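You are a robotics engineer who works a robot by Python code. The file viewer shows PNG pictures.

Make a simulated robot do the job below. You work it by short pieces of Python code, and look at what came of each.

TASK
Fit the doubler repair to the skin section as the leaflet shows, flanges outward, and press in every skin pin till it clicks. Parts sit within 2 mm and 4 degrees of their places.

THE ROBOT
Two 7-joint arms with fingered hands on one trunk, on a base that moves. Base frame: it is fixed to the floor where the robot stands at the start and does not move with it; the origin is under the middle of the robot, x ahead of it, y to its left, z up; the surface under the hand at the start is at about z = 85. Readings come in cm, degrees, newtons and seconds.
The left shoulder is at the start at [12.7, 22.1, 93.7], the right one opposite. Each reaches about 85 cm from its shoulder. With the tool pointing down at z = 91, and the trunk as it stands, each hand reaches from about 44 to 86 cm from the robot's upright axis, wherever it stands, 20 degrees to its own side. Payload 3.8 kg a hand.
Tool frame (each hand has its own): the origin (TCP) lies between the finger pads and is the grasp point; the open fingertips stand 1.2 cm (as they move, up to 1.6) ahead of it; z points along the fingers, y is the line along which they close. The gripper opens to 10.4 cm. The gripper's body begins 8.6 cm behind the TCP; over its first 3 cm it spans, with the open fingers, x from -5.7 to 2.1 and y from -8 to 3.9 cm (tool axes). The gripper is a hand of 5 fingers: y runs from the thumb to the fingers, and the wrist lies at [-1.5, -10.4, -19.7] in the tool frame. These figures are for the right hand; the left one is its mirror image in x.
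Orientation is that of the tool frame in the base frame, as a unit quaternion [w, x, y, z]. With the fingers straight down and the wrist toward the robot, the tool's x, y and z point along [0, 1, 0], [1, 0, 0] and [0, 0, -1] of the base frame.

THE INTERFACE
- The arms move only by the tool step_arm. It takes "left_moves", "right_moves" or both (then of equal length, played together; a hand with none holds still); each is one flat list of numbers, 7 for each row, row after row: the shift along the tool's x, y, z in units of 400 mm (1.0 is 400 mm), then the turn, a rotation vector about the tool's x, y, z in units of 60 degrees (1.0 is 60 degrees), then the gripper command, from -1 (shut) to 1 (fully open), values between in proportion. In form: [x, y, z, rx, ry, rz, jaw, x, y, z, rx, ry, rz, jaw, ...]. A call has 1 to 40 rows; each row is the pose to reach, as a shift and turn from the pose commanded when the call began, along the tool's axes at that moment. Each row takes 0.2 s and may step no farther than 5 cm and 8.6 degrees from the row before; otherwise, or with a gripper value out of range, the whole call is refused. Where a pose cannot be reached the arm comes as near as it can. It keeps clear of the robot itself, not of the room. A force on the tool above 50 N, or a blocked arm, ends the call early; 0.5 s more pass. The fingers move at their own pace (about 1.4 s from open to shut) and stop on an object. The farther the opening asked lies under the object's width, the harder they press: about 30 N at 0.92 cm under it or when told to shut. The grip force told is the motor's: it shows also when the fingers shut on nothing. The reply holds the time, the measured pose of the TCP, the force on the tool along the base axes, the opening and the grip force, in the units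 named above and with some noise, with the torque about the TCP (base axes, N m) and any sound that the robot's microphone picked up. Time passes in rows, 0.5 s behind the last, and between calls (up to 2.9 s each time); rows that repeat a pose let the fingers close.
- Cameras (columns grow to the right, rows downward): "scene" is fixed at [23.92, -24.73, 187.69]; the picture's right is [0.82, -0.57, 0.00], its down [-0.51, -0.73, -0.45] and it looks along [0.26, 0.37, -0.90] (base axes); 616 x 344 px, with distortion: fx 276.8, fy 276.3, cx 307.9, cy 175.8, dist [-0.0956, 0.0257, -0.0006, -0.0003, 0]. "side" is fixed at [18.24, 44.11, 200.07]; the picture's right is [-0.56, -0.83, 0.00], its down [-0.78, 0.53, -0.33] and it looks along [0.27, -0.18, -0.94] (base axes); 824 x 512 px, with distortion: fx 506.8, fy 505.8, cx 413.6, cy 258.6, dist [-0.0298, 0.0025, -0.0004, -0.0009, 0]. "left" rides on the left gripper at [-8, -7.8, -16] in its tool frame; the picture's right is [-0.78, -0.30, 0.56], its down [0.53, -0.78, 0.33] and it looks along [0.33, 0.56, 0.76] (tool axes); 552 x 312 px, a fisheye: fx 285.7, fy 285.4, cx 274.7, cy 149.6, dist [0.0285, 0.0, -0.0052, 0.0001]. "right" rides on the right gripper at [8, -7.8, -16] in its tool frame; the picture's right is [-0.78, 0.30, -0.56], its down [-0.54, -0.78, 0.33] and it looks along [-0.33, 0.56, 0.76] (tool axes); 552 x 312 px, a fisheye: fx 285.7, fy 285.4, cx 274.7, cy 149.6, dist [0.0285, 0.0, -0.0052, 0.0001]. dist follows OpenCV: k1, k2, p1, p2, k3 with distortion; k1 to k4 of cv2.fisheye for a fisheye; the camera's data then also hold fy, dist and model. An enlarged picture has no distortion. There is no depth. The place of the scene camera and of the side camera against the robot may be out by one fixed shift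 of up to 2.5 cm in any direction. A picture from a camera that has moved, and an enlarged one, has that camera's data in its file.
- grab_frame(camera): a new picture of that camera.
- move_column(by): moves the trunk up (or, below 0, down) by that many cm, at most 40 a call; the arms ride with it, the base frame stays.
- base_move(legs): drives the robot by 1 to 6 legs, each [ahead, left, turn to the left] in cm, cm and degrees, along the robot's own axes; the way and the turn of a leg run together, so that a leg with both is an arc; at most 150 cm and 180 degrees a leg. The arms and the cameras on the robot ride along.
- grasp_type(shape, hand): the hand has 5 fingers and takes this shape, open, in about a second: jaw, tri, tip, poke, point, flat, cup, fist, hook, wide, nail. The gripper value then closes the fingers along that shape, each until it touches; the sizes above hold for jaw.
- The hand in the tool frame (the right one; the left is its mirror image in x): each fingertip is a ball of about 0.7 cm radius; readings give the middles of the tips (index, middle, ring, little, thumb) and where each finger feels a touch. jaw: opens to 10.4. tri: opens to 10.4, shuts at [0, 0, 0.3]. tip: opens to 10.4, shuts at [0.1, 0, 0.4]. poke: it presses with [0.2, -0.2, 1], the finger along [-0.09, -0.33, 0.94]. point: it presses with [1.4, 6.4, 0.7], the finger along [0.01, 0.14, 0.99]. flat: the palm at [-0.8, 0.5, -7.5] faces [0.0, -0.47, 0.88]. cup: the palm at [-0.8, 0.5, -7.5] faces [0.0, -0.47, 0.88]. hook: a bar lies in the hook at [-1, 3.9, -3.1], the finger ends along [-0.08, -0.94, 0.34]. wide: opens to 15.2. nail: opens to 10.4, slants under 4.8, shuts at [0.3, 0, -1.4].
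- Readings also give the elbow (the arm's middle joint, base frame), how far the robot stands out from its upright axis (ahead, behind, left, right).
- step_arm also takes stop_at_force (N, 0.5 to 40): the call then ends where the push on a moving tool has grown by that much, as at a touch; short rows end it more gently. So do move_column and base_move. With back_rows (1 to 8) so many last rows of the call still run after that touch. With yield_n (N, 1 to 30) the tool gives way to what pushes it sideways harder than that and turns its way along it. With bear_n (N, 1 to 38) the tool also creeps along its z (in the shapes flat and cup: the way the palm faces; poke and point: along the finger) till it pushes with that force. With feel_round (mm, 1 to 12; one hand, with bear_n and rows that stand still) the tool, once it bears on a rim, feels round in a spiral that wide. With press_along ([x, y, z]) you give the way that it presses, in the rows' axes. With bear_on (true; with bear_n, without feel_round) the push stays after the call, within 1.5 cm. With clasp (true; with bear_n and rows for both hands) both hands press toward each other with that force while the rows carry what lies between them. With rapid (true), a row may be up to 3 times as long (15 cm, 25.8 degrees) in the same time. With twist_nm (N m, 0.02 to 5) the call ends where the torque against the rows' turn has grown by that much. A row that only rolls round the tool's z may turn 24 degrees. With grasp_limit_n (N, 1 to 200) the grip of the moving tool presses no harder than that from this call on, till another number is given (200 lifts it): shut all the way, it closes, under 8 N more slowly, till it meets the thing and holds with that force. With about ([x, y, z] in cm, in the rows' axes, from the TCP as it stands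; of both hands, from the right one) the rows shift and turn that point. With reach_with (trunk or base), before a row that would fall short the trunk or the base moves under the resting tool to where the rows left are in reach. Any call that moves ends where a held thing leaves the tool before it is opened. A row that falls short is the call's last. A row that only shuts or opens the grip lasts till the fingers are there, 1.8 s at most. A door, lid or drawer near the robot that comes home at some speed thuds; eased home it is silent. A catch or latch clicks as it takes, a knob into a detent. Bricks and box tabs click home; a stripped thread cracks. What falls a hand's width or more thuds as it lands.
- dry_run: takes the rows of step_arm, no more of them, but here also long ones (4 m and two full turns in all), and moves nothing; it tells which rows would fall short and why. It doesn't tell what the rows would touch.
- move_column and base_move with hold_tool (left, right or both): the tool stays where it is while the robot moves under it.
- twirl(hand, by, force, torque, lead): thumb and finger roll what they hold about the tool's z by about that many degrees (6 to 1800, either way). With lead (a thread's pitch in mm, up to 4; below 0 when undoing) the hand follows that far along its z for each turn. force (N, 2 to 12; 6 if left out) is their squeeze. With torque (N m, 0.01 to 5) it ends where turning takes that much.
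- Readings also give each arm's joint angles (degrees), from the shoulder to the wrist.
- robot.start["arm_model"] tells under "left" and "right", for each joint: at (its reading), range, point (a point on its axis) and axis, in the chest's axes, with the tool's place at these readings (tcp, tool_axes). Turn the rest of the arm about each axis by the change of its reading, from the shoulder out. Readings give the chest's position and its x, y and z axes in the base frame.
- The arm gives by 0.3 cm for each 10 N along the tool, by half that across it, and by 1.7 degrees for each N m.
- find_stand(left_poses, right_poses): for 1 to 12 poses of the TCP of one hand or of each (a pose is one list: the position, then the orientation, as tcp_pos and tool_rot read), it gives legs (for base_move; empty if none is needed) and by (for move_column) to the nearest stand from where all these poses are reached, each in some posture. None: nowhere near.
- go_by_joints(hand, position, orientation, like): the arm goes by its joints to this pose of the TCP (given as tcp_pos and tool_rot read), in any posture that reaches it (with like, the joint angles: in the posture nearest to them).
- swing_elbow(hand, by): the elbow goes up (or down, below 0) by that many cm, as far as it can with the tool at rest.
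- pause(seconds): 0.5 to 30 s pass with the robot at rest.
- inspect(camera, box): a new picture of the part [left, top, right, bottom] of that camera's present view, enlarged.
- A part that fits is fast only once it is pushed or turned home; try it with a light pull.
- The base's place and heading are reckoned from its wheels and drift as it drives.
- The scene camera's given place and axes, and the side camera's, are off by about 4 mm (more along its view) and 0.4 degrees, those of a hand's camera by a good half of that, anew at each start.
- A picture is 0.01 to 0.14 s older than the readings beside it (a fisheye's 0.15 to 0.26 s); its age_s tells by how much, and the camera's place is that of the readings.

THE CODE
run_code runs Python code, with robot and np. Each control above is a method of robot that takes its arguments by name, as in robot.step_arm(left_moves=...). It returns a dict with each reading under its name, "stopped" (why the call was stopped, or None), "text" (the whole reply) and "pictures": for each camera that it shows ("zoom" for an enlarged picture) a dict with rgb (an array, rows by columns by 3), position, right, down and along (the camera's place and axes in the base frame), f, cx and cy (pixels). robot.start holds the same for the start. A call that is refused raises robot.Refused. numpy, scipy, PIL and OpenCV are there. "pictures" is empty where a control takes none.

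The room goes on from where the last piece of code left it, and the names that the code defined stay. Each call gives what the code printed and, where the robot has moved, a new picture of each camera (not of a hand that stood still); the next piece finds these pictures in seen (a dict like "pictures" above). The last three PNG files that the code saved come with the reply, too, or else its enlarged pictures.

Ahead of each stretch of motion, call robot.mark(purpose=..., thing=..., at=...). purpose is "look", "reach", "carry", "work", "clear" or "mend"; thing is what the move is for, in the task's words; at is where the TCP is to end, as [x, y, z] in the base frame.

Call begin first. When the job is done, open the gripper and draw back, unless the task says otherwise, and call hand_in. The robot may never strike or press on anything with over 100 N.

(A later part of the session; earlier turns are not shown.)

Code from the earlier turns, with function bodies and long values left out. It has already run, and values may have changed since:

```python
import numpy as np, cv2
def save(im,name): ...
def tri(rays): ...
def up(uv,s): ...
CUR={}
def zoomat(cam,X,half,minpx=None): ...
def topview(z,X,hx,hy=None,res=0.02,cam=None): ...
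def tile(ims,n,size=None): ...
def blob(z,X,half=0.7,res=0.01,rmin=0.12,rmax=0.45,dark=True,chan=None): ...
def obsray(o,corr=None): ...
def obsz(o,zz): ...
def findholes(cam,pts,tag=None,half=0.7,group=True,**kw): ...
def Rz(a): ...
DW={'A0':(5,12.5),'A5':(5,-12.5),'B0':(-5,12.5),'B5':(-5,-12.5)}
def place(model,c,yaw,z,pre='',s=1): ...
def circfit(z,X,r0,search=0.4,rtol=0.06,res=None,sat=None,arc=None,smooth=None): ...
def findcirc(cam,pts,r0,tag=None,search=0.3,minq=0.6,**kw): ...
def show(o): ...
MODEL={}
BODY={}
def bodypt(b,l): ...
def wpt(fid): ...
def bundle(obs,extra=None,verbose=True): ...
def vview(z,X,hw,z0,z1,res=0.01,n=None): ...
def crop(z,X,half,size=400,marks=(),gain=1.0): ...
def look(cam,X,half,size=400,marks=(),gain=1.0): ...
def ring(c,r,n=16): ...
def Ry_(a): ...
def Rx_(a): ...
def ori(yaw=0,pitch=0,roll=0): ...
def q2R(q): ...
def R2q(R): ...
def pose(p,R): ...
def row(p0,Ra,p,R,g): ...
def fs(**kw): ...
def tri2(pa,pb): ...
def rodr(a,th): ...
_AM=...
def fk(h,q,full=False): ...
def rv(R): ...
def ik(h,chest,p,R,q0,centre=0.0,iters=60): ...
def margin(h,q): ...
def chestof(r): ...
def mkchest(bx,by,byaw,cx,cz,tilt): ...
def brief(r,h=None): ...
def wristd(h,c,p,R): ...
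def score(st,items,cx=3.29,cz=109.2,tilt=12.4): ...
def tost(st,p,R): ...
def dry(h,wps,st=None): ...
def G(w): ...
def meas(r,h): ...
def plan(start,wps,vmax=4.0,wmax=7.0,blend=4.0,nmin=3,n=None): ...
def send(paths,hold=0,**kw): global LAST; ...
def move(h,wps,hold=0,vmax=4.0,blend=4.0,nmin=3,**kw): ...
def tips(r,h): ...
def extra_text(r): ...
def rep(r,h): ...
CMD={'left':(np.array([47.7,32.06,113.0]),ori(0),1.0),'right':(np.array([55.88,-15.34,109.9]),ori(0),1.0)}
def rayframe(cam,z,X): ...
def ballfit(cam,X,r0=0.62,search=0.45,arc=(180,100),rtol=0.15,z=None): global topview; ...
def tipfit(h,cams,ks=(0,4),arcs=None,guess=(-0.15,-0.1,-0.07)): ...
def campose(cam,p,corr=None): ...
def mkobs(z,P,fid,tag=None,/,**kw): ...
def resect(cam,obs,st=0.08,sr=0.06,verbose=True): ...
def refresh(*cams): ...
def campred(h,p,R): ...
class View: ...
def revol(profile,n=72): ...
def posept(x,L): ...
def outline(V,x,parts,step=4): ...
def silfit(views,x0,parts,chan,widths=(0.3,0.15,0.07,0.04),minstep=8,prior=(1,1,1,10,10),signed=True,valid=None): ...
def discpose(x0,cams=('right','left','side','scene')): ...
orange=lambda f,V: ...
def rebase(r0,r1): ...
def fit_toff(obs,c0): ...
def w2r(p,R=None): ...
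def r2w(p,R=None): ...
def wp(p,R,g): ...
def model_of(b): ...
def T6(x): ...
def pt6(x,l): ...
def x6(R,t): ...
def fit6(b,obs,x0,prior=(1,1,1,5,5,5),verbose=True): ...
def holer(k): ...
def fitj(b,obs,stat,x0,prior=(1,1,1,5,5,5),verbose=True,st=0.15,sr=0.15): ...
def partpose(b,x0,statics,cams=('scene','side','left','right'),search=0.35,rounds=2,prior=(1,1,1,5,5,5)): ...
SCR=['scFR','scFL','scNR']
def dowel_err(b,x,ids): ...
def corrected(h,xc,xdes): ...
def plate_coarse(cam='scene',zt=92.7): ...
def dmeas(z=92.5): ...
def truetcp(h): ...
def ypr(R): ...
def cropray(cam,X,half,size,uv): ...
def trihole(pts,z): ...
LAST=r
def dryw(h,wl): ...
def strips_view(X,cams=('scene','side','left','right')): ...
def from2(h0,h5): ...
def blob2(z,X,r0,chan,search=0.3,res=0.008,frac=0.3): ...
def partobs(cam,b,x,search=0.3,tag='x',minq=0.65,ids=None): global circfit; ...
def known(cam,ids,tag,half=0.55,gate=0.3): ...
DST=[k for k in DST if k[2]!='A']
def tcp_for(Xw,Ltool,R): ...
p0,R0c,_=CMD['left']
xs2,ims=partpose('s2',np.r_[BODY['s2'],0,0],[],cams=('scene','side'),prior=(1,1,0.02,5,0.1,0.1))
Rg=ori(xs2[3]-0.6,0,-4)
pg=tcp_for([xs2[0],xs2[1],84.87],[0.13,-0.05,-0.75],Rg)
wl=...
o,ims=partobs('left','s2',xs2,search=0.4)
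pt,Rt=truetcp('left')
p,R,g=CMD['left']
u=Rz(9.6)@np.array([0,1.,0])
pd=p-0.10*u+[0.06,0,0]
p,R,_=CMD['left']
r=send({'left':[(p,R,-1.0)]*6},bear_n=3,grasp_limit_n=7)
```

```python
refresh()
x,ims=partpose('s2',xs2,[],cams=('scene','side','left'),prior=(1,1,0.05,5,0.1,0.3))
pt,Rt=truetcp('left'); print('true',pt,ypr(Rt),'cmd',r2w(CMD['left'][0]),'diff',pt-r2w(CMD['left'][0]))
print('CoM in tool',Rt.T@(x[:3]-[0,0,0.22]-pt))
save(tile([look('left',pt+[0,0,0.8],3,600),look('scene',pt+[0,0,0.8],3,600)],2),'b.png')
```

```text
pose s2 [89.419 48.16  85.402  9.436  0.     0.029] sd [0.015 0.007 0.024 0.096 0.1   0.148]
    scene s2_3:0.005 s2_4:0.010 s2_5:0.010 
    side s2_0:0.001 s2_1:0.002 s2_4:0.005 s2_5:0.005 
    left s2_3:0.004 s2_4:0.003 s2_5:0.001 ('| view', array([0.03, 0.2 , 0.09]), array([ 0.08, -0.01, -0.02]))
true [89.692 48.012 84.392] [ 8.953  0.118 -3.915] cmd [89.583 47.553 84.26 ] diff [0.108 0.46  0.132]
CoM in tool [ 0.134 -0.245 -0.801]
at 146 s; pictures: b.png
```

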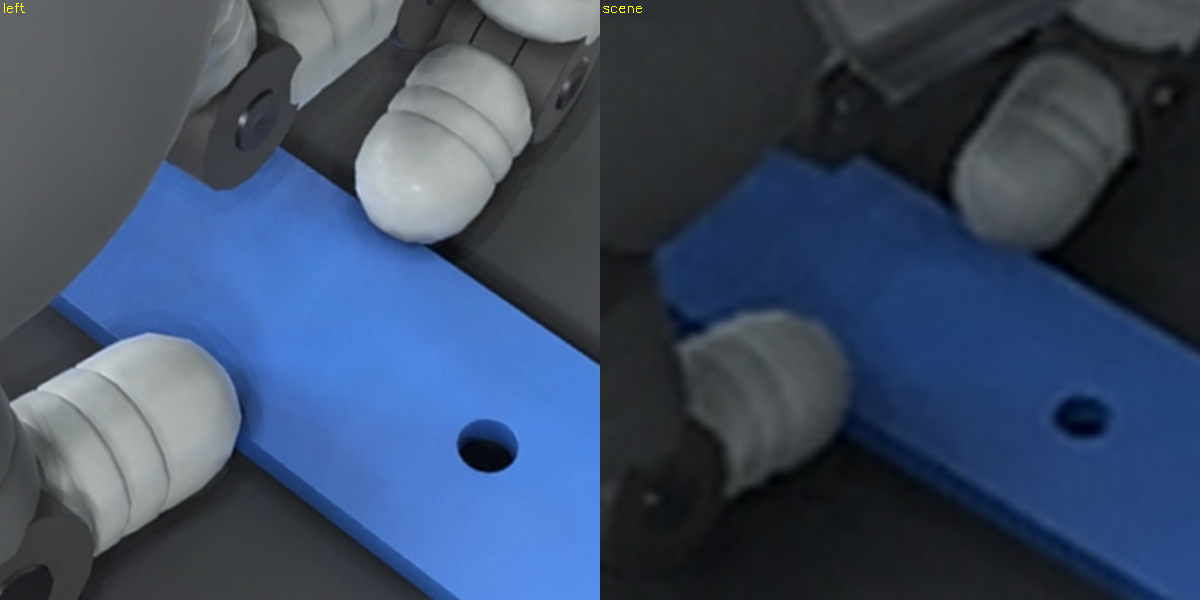

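```python
Xb=bodypt(BODY['skin'],(-5,0,0)); 
robot.mark(purpose='carry',thing='second blue strip',at=[float(v) for v in w2r(Xb+[0,0,0])])
Lstrip=(Rt.T@(x[:3]-pt),Rt.T@T6(x)[0])
p,R,g=CMD['left']; p=p+[0.05,0.08,0]
r=send({'left':[(p+[0,0,dz],R,g) for dz in (0.4,1.1,1.9,2.7,3.5,4.3,4.9)]}); rep(r,'left')
refresh()
def predstrip(h,L):
    pt,Rt=truetcp(h); return x6(Rt@L[1],pt+Rt@L[0])
xg=predstrip('left',Lstrip); print(xg)
strips_view(xg[:3],cams=('scene','side','left')) if False else None
x,ims=partpose('s2',xg,[],cams=('scene','side','left'),prior=(1,1,1,5,0.1,5),search=0.5)
```

```text
t=147.5 stop=None 
 left p=[89.44, 48.05, 89.16] ypr=[ 9.2  0.  -3.9] F=[0.6, -0.4, -1.2] T=[0.0, 0.0, -0.02] w=2.24 gf=7.1 q=[ 106.   48. -100.   47.   74.  -56.   45.] el=[ 48.  62. 110.]
  tips [[-0.17, 1.79, -1.22], [0.89, -0.24, -5.88], [2.4, -0.55, -6.59], [3.67, -0.47, -7.03], [-0.32, -2.03, -1.54]] cmd-meas [-0.04 -0.03  0.  ] chest [5.95, 36.9, 109.65]
  >> left_touch: [[0.12, 1.36, -0.76], -, -, -, [0.04, -1.4, -0.72]] | left joints allow a turn about the tool's z of: [40.0, -30.0]
[89.579 47.929 90.068  9.364  0.134  0.019]
pose s2 [89.605 48.204 89.929 11.459  0.134  4.501] sd [0.019 0.008 0.029 0.129 0.1   0.193]
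    scene s2_3:0.011 s2_4:0.023 s2_5:0.018 
    side s2_0:0.017 s2_1:0.003 s2_3:0.012 s2_4:0.010 s2_5:0.000 
    left s2_3:0.001 s2_4:0.004 s2_5:0.005 ('| view', array([ 0.01,  0.31, -0.  ]), array([ 0.06, -0.01,  0.11]))
at 148 s; pictures: scene, left, side, 2412_zoom.png, 2413_zoom.png, 2414_zoom.png
```

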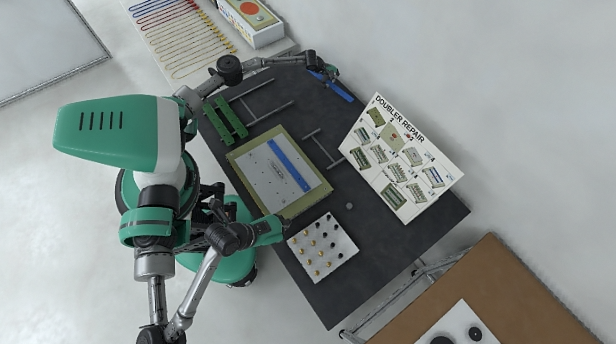

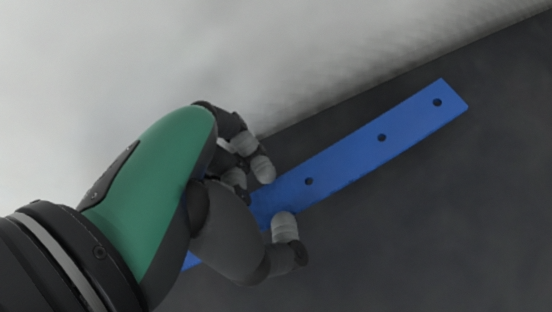

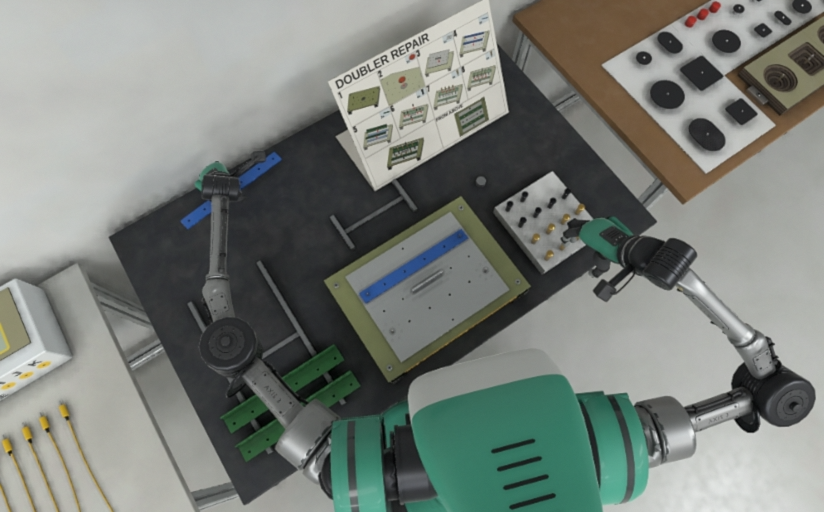

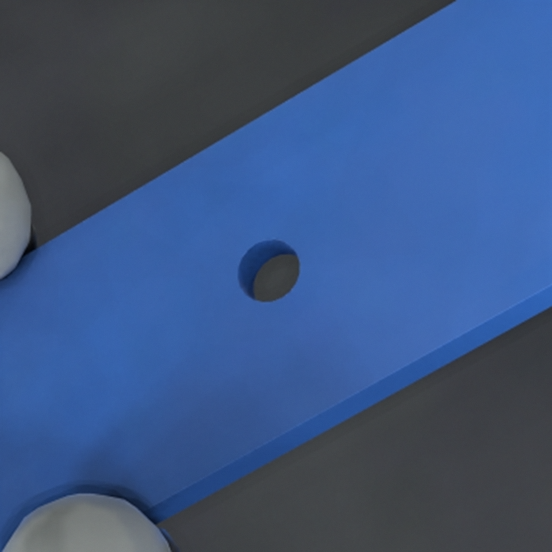

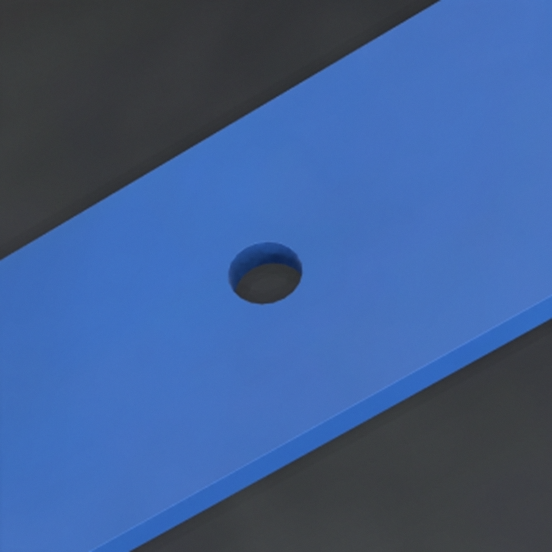

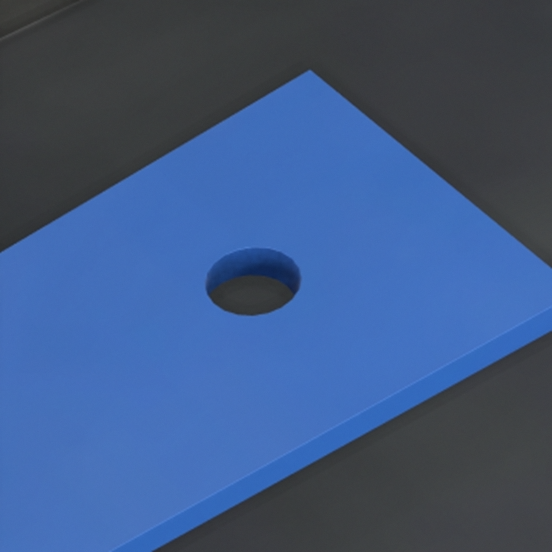

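```python
pt,Rt=truetcp('left'); Lstrip=(Rt.T@(x[:3]-pt),Rt.T@T6(x)[0]); print(Lstrip[0])
xdes=np.r_[Xb[:2],89.956+3.7,0.09,0,0]
w_h=corrected('left',x,xdes); print(w_h[0],ypr(w_h[1]))
p,R,g=CMD['left']
wl=[(p+[-2.5,-0.6,3.0],R,g),wp([72,41.5,96.5],ori(4,0,-6.5),g),wp([50,27,96.8],ori(-1,0,-8.4),g),(w_h[0]+[1.2,0.4,2.6],w_h[1],g),w_h]
print(dryw('left',wl+[(w_h[0]-[0,0,2],w_h[1],g)]))
c=chestof(LAST); q=np.array(LAST['left_joint angles'])
for p_,R_,_g in wl+[(w_h[0]-[0,0,2],w_h[1],g),(w_h[0]-[0,0,2],Rx_(-4)@w_h[1],g),(w_h[0]-[0,0,2],Rx_(-8)@w_h[1],g)]:
    q,err,pts=ik('left',c,p_,R_,q,centre=20); print(q.round(),round(err,2),margin('left',q).min().round(1),pts[3].round(),pts[5].round())
```

```text
[ 0.057 -0.229 -0.872]
[38.585 22.143 92.934] [-2.261  0.327 -8.491]
['every row is in reach', 'left fingertips at the last pose, as now bent (base frame): [[40.5, 22.1, 92.0], [38.5, 23.9, 96.3], [38.3, 25.6, 96.8], [38.3, 26.9, 97.0], [36.7, 22.2, 92.2]]']
[ 95.  53. -72.  60.  57. -69.  47.] 0.0 45.7 [ 47.  64. 107.] [ 76.  49. 112.]
[ 98.  70. -73. 104.  60. -82.  67.] 0.0 33.2 [ 44.  72. 109.] [ 61.  45. 116.]
[120.  52. -94. 132.  68. -94. 108.] 0.0 12.2 [ 47.  64. 115.] [ 39.  32. 116.]
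[129.  32. -99. 135.  76. -95. 130.] 0.0 9.2 [ 47.  55. 121.] [ 29.  27. 115.]
[ 127.   29. -101.  136.   73.  -95.  135.] 0.0 8.3 [ 47.  53. 120.] [ 28.  27. 112.]
[ 123.   28. -103.  136.   69.  -95.  136.] 0.0 8.0 [ 48.  52. 118.] [ 28.  27. 110.]
[ 119.   31. -101.  139.   64.  -96.  137.] 0.0 5.3 [ 48.  54. 116.] [ 28.  28. 110.]
[114.  34. -98. 141.  58. -97. 138.] 0.0 2.7 [ 49.  55. 114.] [ 28.  30. 109.]
at 148 s; pictures: scene, side
```

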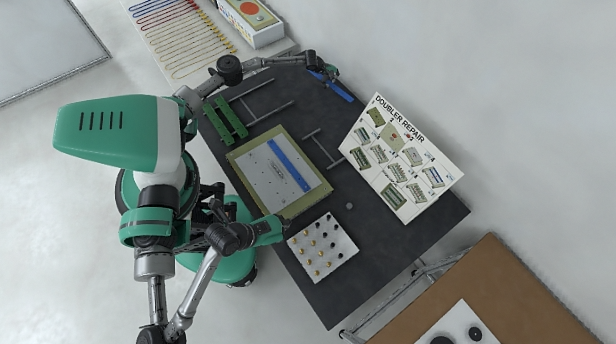

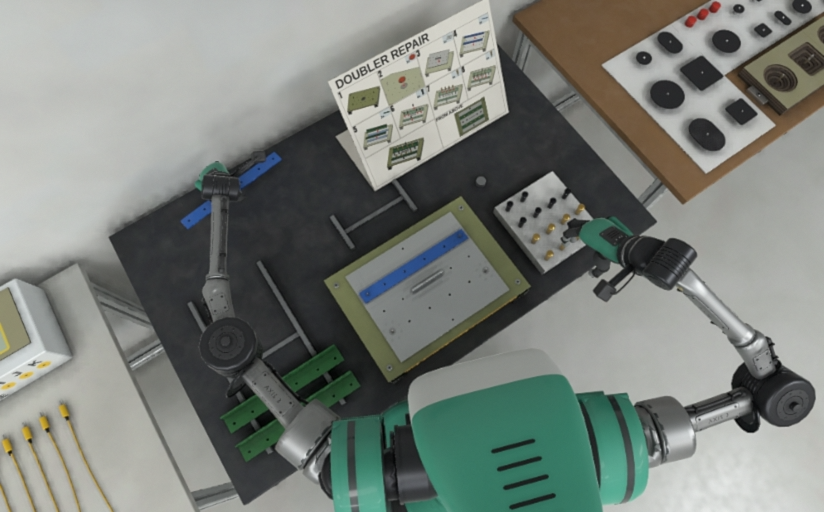

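```python
wl[-1]=(w_h[0]+[0,0,0.5],w_h[1],g)
robot.mark(purpose='carry',thing='second blue strip',at=[float(v) for v in w_h[0]-[0,0,1.8]])
r=move('left',wl,hold=1,vmax=3.2); rep(r,'left')
refresh()
ST=[k for k in MODEL if k.startswith('sc')]
print(SCR if 'SCR' in globals() else None, DST)
xg=predstrip('left',Lstrip); print(xg)
strips_view(xg[:3])
```

```text
t=152.5 stop=None 
 left p=[38.79, 21.96, 93.21] ypr=[-2.1  0.4 -8.7] F=[0.1, 1.2, -1.0] T=[-0.02, 0.06, 0.03] w=2.21 gf=7.3 q=[ 119.   30.  -96.  135.   69. -100.  132.] el=[ 48.  53. 116.]
  tips [[-0.17, 1.79, -1.22], [0.89, -0.24, -5.88], [2.4, -0.55, -6.59], [3.67, -0.47, -7.03], [-0.24, -2.03, -1.48]] cmd-meas [-0.2   0.18  0.22] chest [5.7, 36.96, 109.78]
  >> left_touch: [[0.15, 1.41, -0.77], -, -, -, [0.07, -1.42, -0.74]] | left joints allow a turn about the tool's z of: [40.0, -50.0]
['scFR', 'scFL', 'scNR'] ['d_F0', 'd_N0', 'd_M1', 'd_M2', 'd_M3', 'd_M4', 'd_B1', 'd_B2', 'd_B3', 'd_B4']
[38.711 22.034 93.975  0.092 -0.124 -0.193]
at 153 s; pictures: scene, left, side, a.png
```

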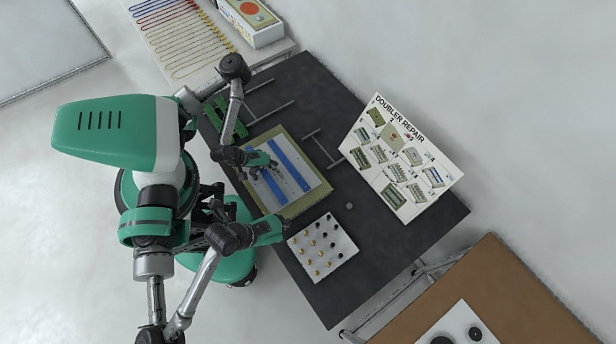

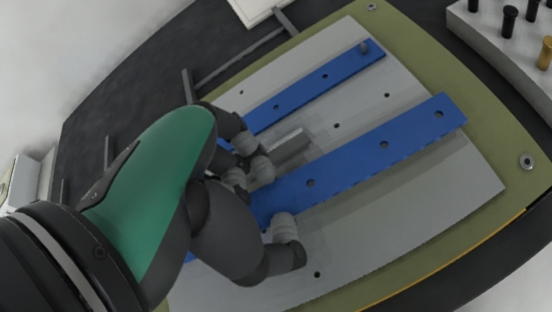

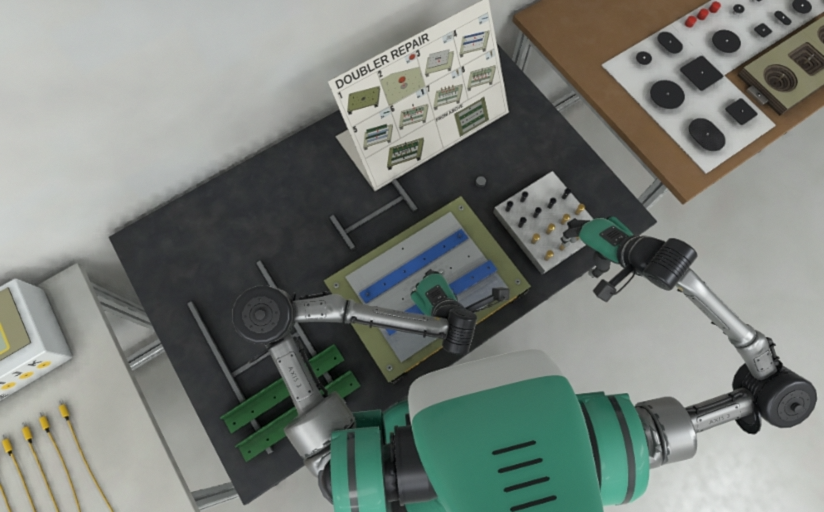

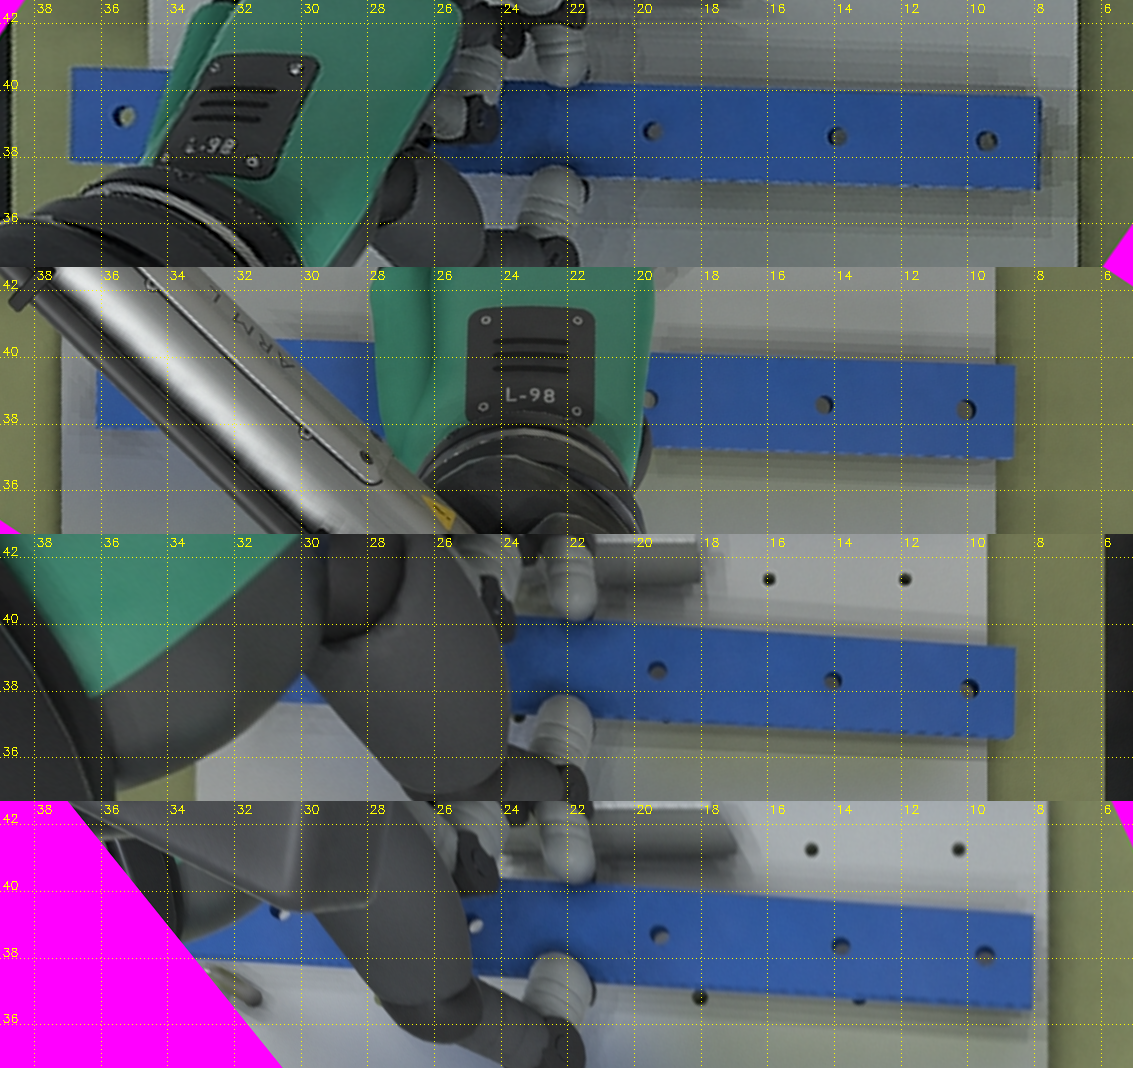

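```python
h5,e=trihole({'scene':(38.5,9.42),'side':(38.42,10.02),'left':(38.07,9.93),'right':(38.08,9.48)},xg[2]); print(h5,e)
h3,e=trihole({'scene':(38.8,19.42),'side':(38.75,19.55),'left':(38.62,19.3),'right':(38.68,19.22)},xg[2]); print(h3,e)
h0=h5+(h3-h5)/np.linalg.norm(h3-h5)*25
STAT=SCR+['d_F0','d_N0','d_M1','d_M2','d_M3','d_M4']
x,ims=partpose('s2',from2(h0,h5),STAT,prior=(1,1,1,5,0.1,5))
dowel_err('s2',x,{'s2_0':'B0','s2_5':'B5'})
save(tile(ims,6,150),'a.png')
pt,Rt=truetcp('left'); print('true',pt,ypr(Rt),'diff',pt-r2w(CMD['left'][0]),'strip in tool',Rt.T@(x[:3]-pt))
```

```text
[38.561  9.662 93.133] [0.09458650806303412, 0.0946675191975591, 0.13104930147774965, 0.07973928259550132]
[38.824 19.434 93.678] [0.11832998623374602, 0.05128085872191344, 0.09665872474578607, 0.08560529988311874]
pose s2 [38.833 22.206 93.954 -1.107 -0.     4.267] sd [0.006 0.006 0.013 0.035 0.1   0.077]
    scene s2_0:0.007 s2_3:0.018 s2_4:0.006 s2_5:0.011 
    side s2_4:0.004 s2_5:0.005 
    left s2_3:0.015 s2_4:0.006 s2_5:0.006 scFR:0.005 scNR:0.009 d_F0:0.004 d_N0:0.009 d_M3:0.006 d_M4:0.007 ('| view', array([ 0.09,  0.21, -0.06]), array([-0.13, -0.11,  0.02]))
    right s2_3:0.007 s2_4:0.008 s2_5:0.008 scFR:0.007 scNR:0.017 d_N0:0.007 d_M3:0.012 d_M4:0.008 ('| view', array([-0.07,  0.18,  0.01]), array([-0.03, -0.04, -0.01]))
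   s2_0 hole-dowel [ 0.24 -0.3   4.93]
   s2_5 hole-dowel [-0.28 -0.23  3.07]
true [39.063 22.013 93.073] [-2.341  0.587 -8.671] diff [ 0.289  0.168 -0.361] strip in tool [ 0.048 -0.228 -0.902]
at 153 s; pictures: a.png
```

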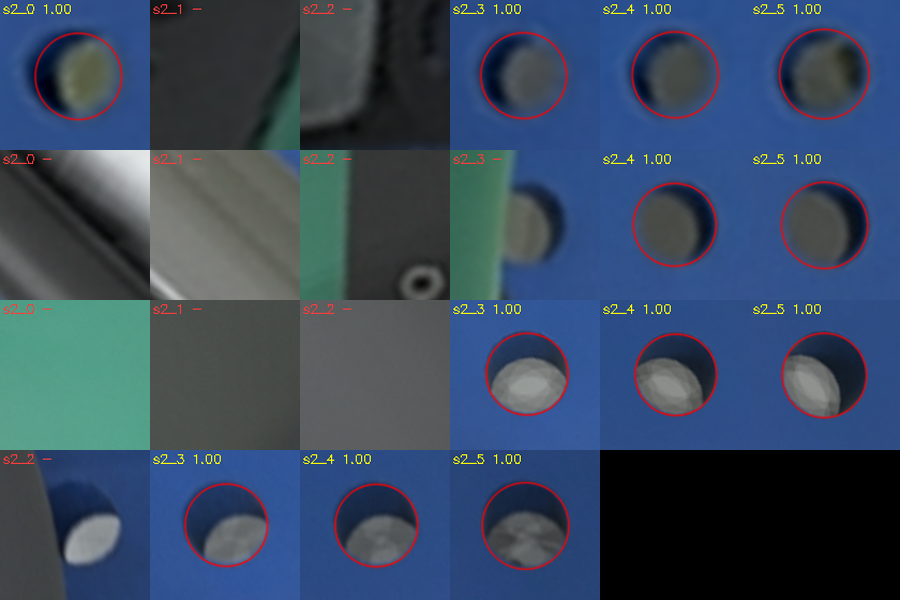

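```python
ZS=BODY['skin'][2]
Lstrip=(Rt.T@(x[:3]-pt),Rt.T@T6(x)[0])
xdes=np.r_[Xb[:2],ZS+3.0,0.09,0,x[5]-3.2]
w=corrected('left',x,xdes); print(w[0]-CMD['left'][0],ypr(w[1]))
r=move('left',[w],hold=0,vmax=1.0,nmin=4); rep(r,'left')
refresh()
xg=xdes.copy(); xg[5]+=1
x,ims=partpose('s2',xg,STAT,prior=(1,1,1,5,0.1,5),search=0.45)
dowel_err('s2',x,{'s2_0':'B0','s2_5':'B5'})
D=lambda l:bodypt(BODY['skin'],DW[l])
save(tile([look(c,D('B5')+[0,0,2.3],1.8,400) for c in('left','right','side')]+[look(c,D('B0')+[0,0,2.3],1.8,400) for c in('scene','right','side')],3),'a.png')
```

```text
[ 0.031  0.234 -0.977] [ -1.044   0.396 -11.691]
t=153.5 stop=None 
 left p=[38.5, 22.32, 92.19] ypr=[ -1.    0.3 -11.6] F=[-0.2, -0.1, -1.1] T=[0.0, 0.01, 0.01] w=2.21 gf=6.7 q=[118.  31. -97. 138.  66. -99. 136.] el=[ 48.  54. 116.]
  tips [[-0.17, 1.79, -1.22], [0.89, -0.24, -5.88], [2.4, -0.55, -6.59], [3.67, -0.47, -7.03], [-0.24, -2.03, -1.48]] cmd-meas [0.12 0.06 0.27] chest [5.71, 36.96, 109.78]
  >> left_touch: [[0.29, 1.42, -0.79], -, -, -, [0.12, -1.4, -0.66]] | left joints allow a turn about the tool's z of: [20.0, -40.0]
pose s2 [38.771 22.516 93.294 -0.338  0.     2.157] sd [0.013 0.007 0.024 0.078 0.1   0.136]
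    scene s2_3:0.060 s2_4:0.023 s2_5:0.002 
    side s2_3:0.100 s2_4:0.072 s2_5:0.059 
    left s2_3:0.015 s2_4:0.007 s2_5:0.010 scFR:0.015 scNR:0.012 d_F0:0.026 d_N0:0.007 d_M3:0.016 d_M4:0.010 ('| view', array([0.01, 0.08, 0.03]), array([ 0.44, -0.29, -0.33]))
    right s2_2:0.007 s2_3:0.014 s2_4:0.007 s2_5:0.007 scFR:0.009 scNR:0.007 d_N0:0.004 d_M3:0.009 d_M4:0.009 ('| view', array([-0.11,  0.12, -0.04]), array([ 0.08, -0.14,  0.  ]))
   s2_0 hole-dowel [0.01 0.04 3.81]
   s2_5 hole-dowel [-0.18  0.06  2.87]
at 154 s; pictures: scene, left, side, a.png
```

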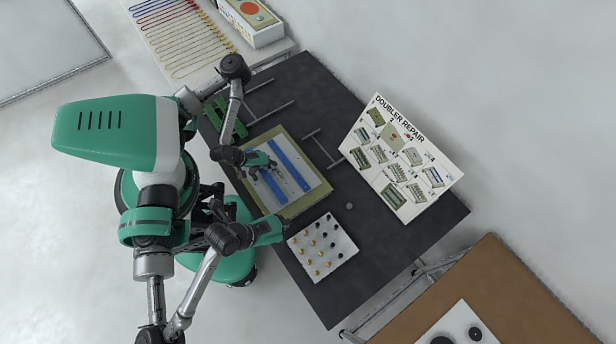

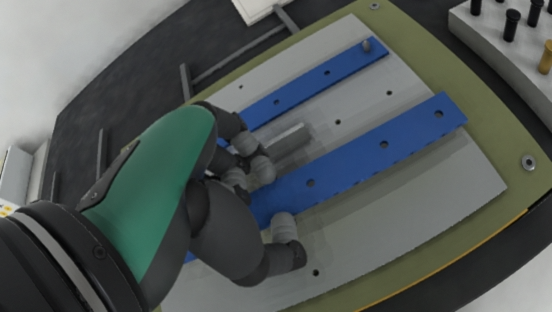

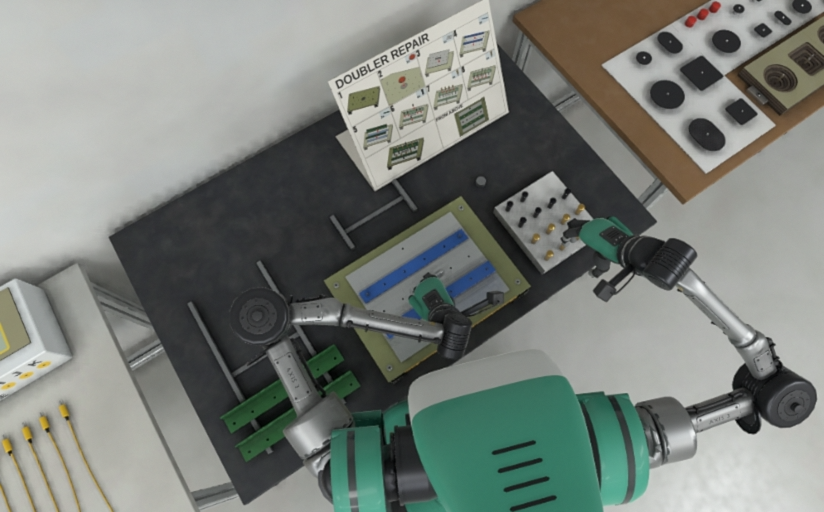

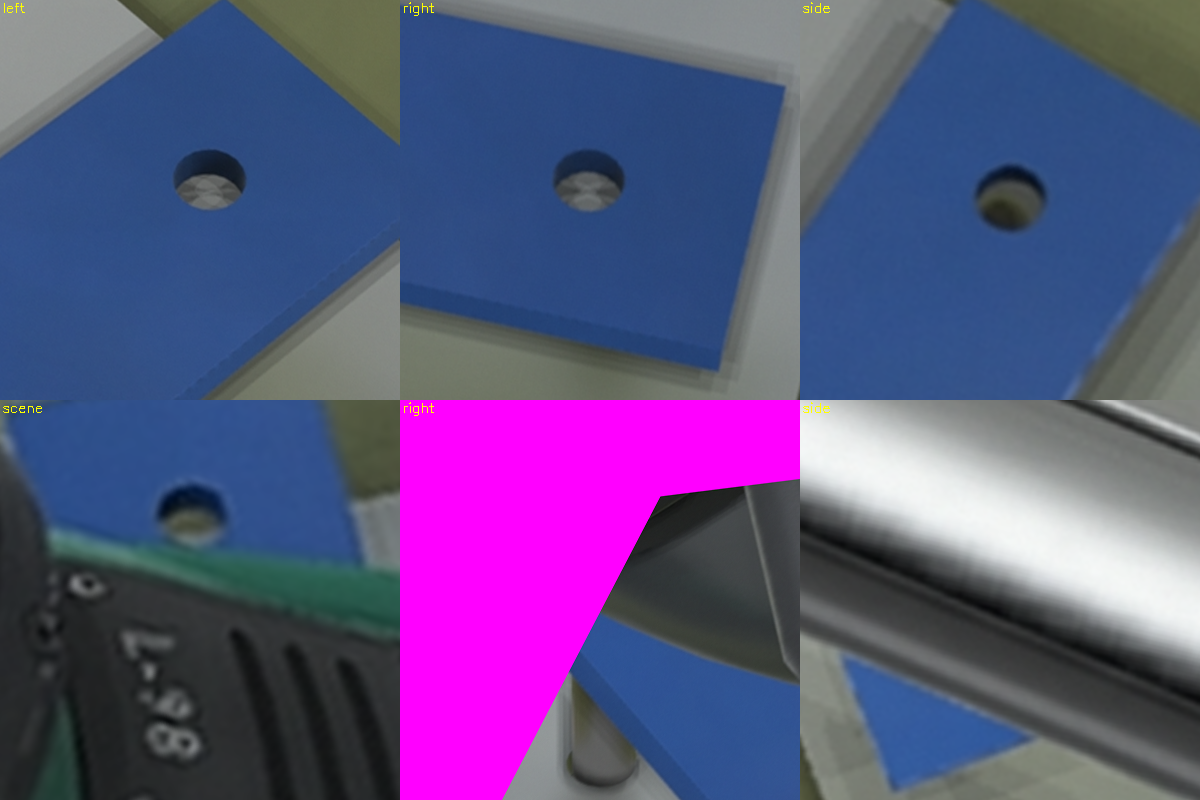

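```python
refresh()
x,ims=partpose('s2',x,STAT,prior=(1,1,1,5,0.1,5),search=0.4)
dowel_err('s2',x,{'s2_0':'B0','s2_5':'B5'})
save(tile([look(c,D('B5')+[0,0,2.3],1.8,400) for c in('left','right','side')]+[look(c,D('B0')+[0,0,2.3],1.8,400) for c in('scene','right','side')],3),'a.png')
```

```text
pose s2 [38.771 22.515 93.296 -0.339  0.     2.158] sd [0.013 0.007 0.024 0.078 0.1   0.136]
    scene s2_3:0.059 s2_4:0.022 s2_5:0.003 
    side s2_3:0.099 s2_4:0.074 s2_5:0.061 
    left s2_3:0.015 s2_4:0.007 s2_5:0.010 scFR:0.015 scNR:0.012 d_F0:0.025 d_N0:0.008 d_M3:0.016 d_M4:0.010 ('| view', array([0.01, 0.08, 0.03]), array([ 0.45, -0.29, -0.33]))
    right s2_2:0.007 s2_3:0.014 s2_4:0.007 s2_5:0.006 scFR:0.009 scNR:0.007 d_N0:0.003 d_M3:0.009 d_M4:0.009 ('| view', array([-0.11,  0.12, -0.04]), array([ 0.08, -0.14,  0.  ]))
   s2_0 hole-dowel [0.01 0.04 3.81]
   s2_5 hole-dowel [-0.18  0.06  2.87]
at 154 s; pictures: a.png
```

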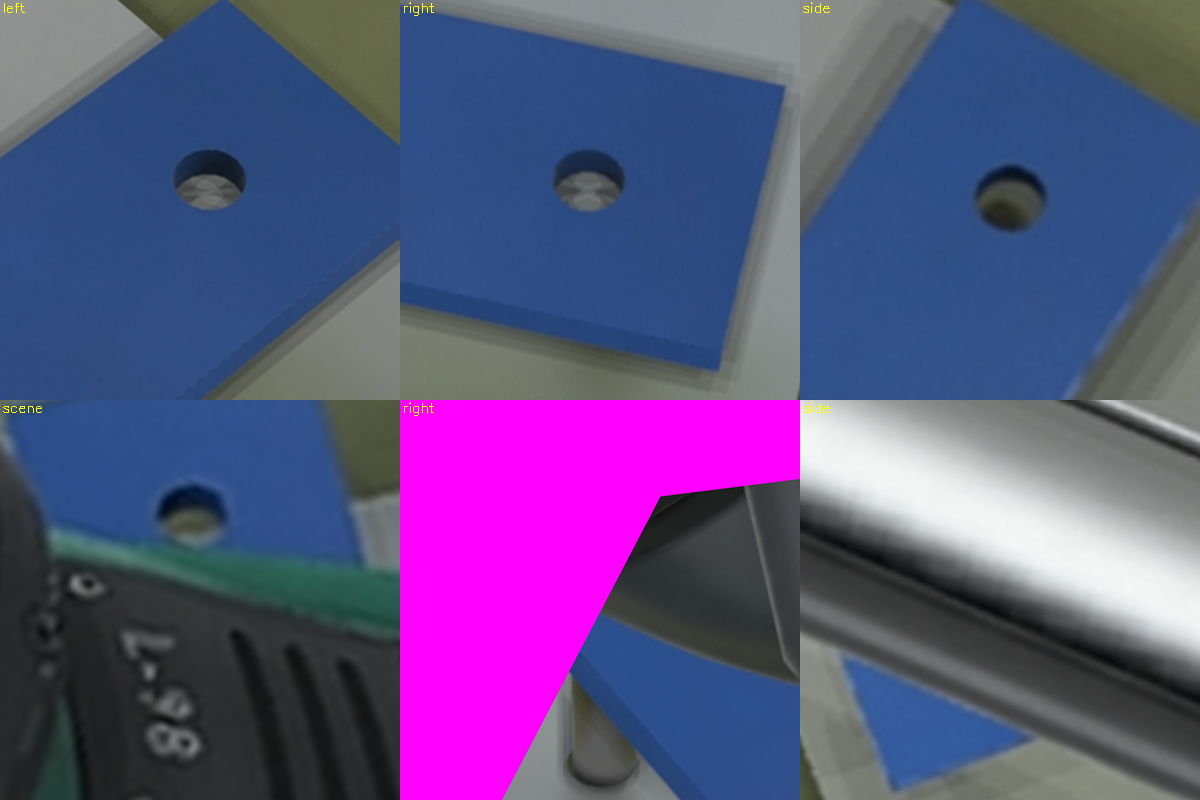

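```python
print({c:CUR[c].get('age_s') for c in CUR})
xf,ims=partpose('s2',x,STAT,cams=('scene','side'),prior=(1,1,1,5,0.1,5),search=0.3)
dowel_err('s2',xf,{'s2_0':'B0','s2_5':'B5'})
z=zoomat('scene',D('B0')+[0,0,3.5],1.5); im,GX,GY=topview(z,pt6(xf,[0,12.5,0]),1,1,0.005); 
im=im.copy(); cv2.circle(im,(200,200),65,(255,0,0),1); save(im,'a.png')
```

```text
{'scene': 0.089, 'side': 0.073, 'left': 0.241, 'right': 0.226}
pose s2 [38.73  22.561 93.081 -0.121  0.     1.625] sd [0.012 0.005 0.032 0.078 0.1   0.211]
    scene s2_3:0.002 s2_4:0.004 s2_5:0.001 
    side s2_3:0.002 s2_4:0.002 s2_5:0.002 
   s2_0 hole-dowel [-0.08  0.09  3.48]
   s2_5 hole-dowel [-0.17  0.1   2.77]
at 154 s; pictures: a.png
```

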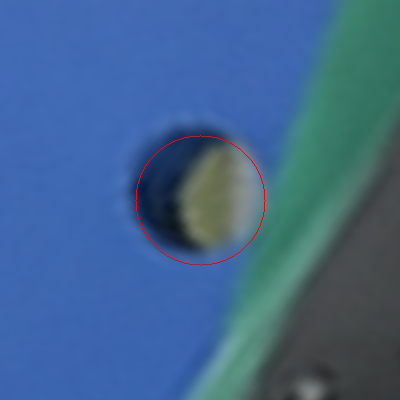

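```python
p,R,g=CMD['left']; R2=Rz(0.3)@R; d=np.array([0.13,-0.09,0])
r=send({'left':[(p+d*0.8+[0,0,-0.03],R2,g),(p+d+[0,0,-0.12],R2,g),(p+d+[0,0,-0.35],R2,g),(p+d+[0,0,-0.65],R2,g),(p+d+[0,0,-0.95],R2,g),(p+d+[0,0,-1.15],R2,g)]},hold=1); rep(r,'left')
refresh()
xg=np.r_[Xb[:2],ZS+1.9,0.09,0,2.5]
x,ims=partpose('s2',xg,STAT,prior=(1,1,1,5,0.1,5),search=0.45)
dowel_err('s2',x,{'s2_0':'B0','s2_5':'B5'})
save(tile([look(c,D('B5')+[0,0,1.8],1.8,400) for c in('left','right','side')]+[look(c,D('B0')+[0,0,1.8],1.8,400) for c in('scene','right','side')],3),'a.png')
```

```text
t=155.1 stop=None 
 left p=[38.83, 22.26, 91.12] ypr=[ -0.5   0.3 -11.6] F=[-0.2, 1.2, 1.3] T=[0.01, -0.02, 0.0] w=2.21 gf=6.6 q=[118.  30. -99. 137.  65. -98. 137.] el=[ 48.  53. 115.]
  tips [[-0.17, 1.79, -1.22], [0.89, -0.24, -5.88], [2.4, -0.55, -6.59], [3.67, -0.47, -7.03], [-0.24, -2.03, -1.48]] cmd-meas [-0.08  0.03  0.19] chest [5.94, 37.01, 109.6]
  >> left_touch: [[0.16, 1.38, -0.83], -, -, -, [0.06, -1.37, -0.68]] | left joints allow a turn about the tool's z of: [20.0, -40.0]
pose s2 [38.865 22.395 92.024  0.324  0.    -0.148] sd [0.013 0.005 0.027 0.081 0.1   0.174]
    scene s2_3:0.015 s2_4:0.007 s2_5:0.018 
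    side s2_3:0.017 s2_4:0.019 s2_5:0.024 
    left s2_3:0.017 s2_4:0.014 s2_5:0.010 scFL:0.012 scNR:0.005 d_F0:0.017 d_N0:0.021 d_M3:0.014 d_M4:0.011 ('| view', array([ 0.13,  0.11, -0.02]), array([-0.04, -0.09,  0.13]))
    right s2_3:0.014 s2_4:0.009 s2_5:0.012 scFR:0.006 scNR:0.011 d_N0:0.011 d_M3:0.018 d_M4:0.013 ('| view', array([-0.08,  0.17,  0.03]), array([-0.02, -0.06, -0.03]))
   s2_0 hole-dowel [-0.04 -0.07  2.04]
   s2_5 hole-dowel [ 0.06 -0.07  2.1 ]
at 155 s; pictures: scene, left, side, a.png
```

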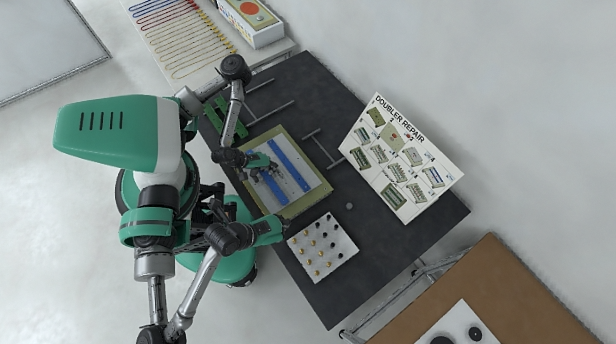

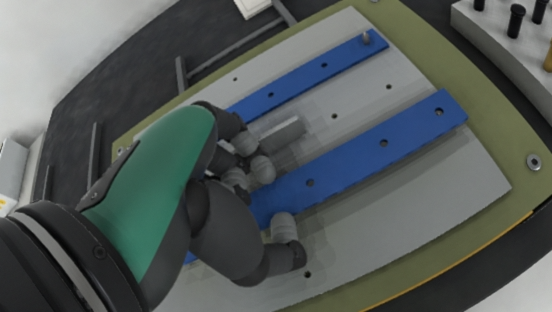

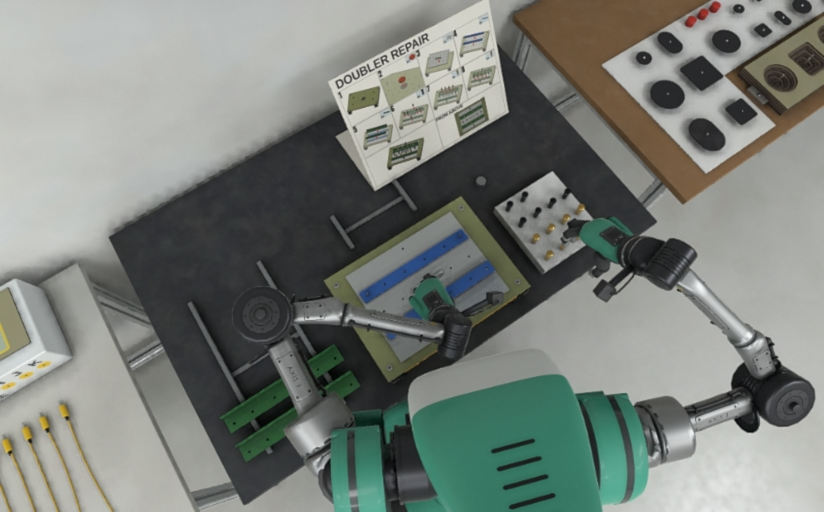

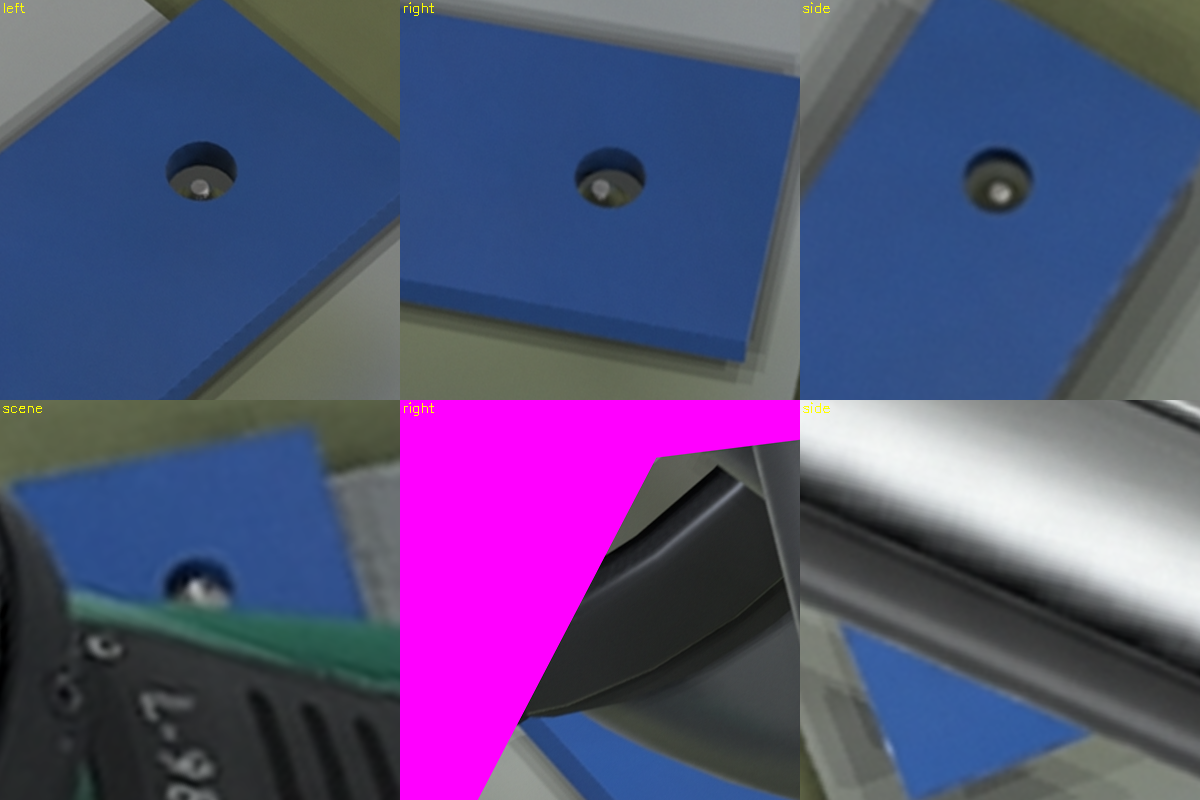

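```python
print(_AM['left']['rg'].T, _AM['right']['rg'].T)
import time
def track(h,c,poses,q0,centre=20):
    q=np.array(q0,float); out=[]
    for p,R in poses:
        q,err,pts=ik(h,c,p,R,q,centre=centre,iters=25); out.append((q.copy(),err,margin(h,q).min(),pts))
    return out
c=mkchest(0,0,0,3.29,109.2,12.4)
t0=time.time()
qs=np.array([98,70,-73,104,60,-82,67.])
for (px,py) in [(45,45),(55,40),(55,20),(45,20),(35,20),(55,0),(45,0),(35,0),(35,35),(25,50),(45,-15),(65,20)]:
    p=np.array([px,py,90.]); q0,err,_=ik('left',c,p,ori(-20),qs,centre=20,iters=60)
    res=[]
    for sg in(1,-1):
        ys=np.arange(-20,sg*200,sg*10); o=track('left',c,[(p,ori(y)) for y in ys],q0)
        ok=[(e<0.1 and m>4) for _,e,m,_ in o]; k=ok.index(False)-1 if False in ok else len(ok)-1
        res.append((int(ys[k]) if k>=0 else None,o[max(k,0)][0].round().astype(int).tolist()))
    print(px,py,res)
print(time.time()-t0)
```

```text
[[ -66.  -23. -147.    2. -164. -115. -172.]
 [ 170.  147.  147.  144.  164.  115.  172.]] [[ -66.  -23. -147.    2. -164. -115. -172.]
 [ 170.  147.  147.  144.  164.  115.  172.]]
45 45 [(80, [72, 83, -56, 119, 54, -108, 107]), (-110, [89, 75, -71, 72, 120, -108, -106])]
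55 40 [(110, [118, 51, -111, 82, 76, -111, 136]), (-110, [98, 51, -77, 46, 116, -109, -108])]
55 20 [(120, [125, 21, -123, 74, 107, -109, 163]), (-140, [101, 35, -84, 59, 121, -108, -109])]
45 20 [(100, [134, 34, -123, 111, 102, -105, 166]), (-170, [108, 45, -96, 89, 125, -110, -121])]
35 20 [(None, [23, 79, -3, 144, 77, -77, 34]), (None, [23, 79, -3, 144, 77, -77, 34])]
55 0 [(90, [119, -7, -114, 60, 100, -109, 149]), (-150, [100, 3, -79, 39, 115, -108, -107])]
45 0 [(90, [133, -3, -119, 88, 116, -101, 165]), (-190, [107, 9, -94, 70, 125, -111, -124])]
35 0 [(None, [112, 37, -94, 143, 59, -84, 90]), (None, [112, 37, -94, 143, 59, -84, 90])]
35 35 [(None, [91, 124, -79, 142, 96, -49, -1]), (None, [91, 124, -79, 142, 96, -49, -1])]
25 50 [(None, [109, 143, -89, 125, 112, -68, -42]), (None, [109, 143, -89, 125, 112, -68, -42])]
45 -15 [(40, [122, -16, -104, 79, 85, -100, 131]), (-170, [101, -18, -82, 36, 117, -108, -109])]
65 20 [(100, [111, 10, -108, 45, 79, -109, 129]), (-100, [97, 20, -62, 27, 102, -99, -91])]
5.6639323234558105
at 155 s; pictures: none, as the robot has not moved
```

```python
pG1=np.array([42.1,60.97,87.0]); pG2=np.array([35.3,60.97,87.0]); pA=np.array([49.36,22.48,91.5]); pB=np.array([38.36,22.48,91.5])
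qs0=np.array([98,70,-73,104,60,-82,67.]); qsB=np.array([107,9,-94,70,125,-111,-124.])
def evalst(st,cz=109.2):
    c=mkchest(*st,3.29,cz,12.4); out=[]
    for p,y,q0 in ((pG1,0,qs0),(pA,0,qs0),(pG2,0,qs0),(pB,-180,qsB),(pB+[0,0,6],-180,qsB)):
        q,err,pts=ik('left',c,p,ori(y),q0,centre=20,iters=30); out.append(margin('left',q).min() if err<0.1 else -1)
    return np.array(out)
res=[]
for bx in(-16,-13,-10,-7):
    for by in(14,19,24,29):
        for hd in(0,-10,-20,-30):
            m=evalst((bx,by,hd)); res.append((m.min(),bx,by,hd,m))
res.sort(key=lambda t:-t[0])
for t in res[:22]: print(np.round(t[0],1),t[1:4],t[4].round(0))
```

```text
4.5 (-7, 24, -10) [17. 28.  5.  9.  4.]
4.1 (-10, 24, -20) [19. 27.  8.  9.  4.]
3.9 (-7, 19, -10) [24. 29. 13.  8.  4.]
2.8 (-10, 19, -20) [21. 26.  7.  8.  3.]
2.5 (-7, 14, -10) [31. 25. 17.  7.  2.]
1.6 (-10, 24, -10) [23. 30. 10.  6.  2.]
1.5 (-13, 29, -20) [19. 29.  6.  6.  2.]
1.5 (-13, 24, -20) [25. 29. 13.  6.  1.]
1.3 (-10, 19, -10) [29. 31. 17.  6.  1.]
1.2 (-7, 19, 0) [28. 32. 16.  6.  1.]
1.2 (-10, 29, -20) [13. 27.  1.  9.  5.]
1.1 (-16, 29, -30) [20. 28.  6.  6.  1.]
1.0 (-7, 24, 0) [22. 31. 10.  6.  1.]
1.0 (-10, 29, -10) [18. 30.  5.  6.  1.]
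0.9 (-7, 24, -20) [14. 25.  1. 11.  7.]
0.8 (-7, 14, -20) [15. 16.  1.  7.  2.]
0.7 (-7, 14, 0) [35. 33. 24.  5.  1.]
0.7 (-10, 14, -20) [20. 23.  7.  6.  1.]
0.6 (-13, 19, -20) [26. 31. 13.  5.  1.]
0.3 (-10, 14, -10) [37. 32. 23.  5.  0.]
0.3 (-16, 24, -30) [17. 30.  4.  5.  0.]
0.0 (-7, 19, -20) [15. 20.  0. 10.  5.]
at 155 s; pictures: none, as the robot has not moved
```

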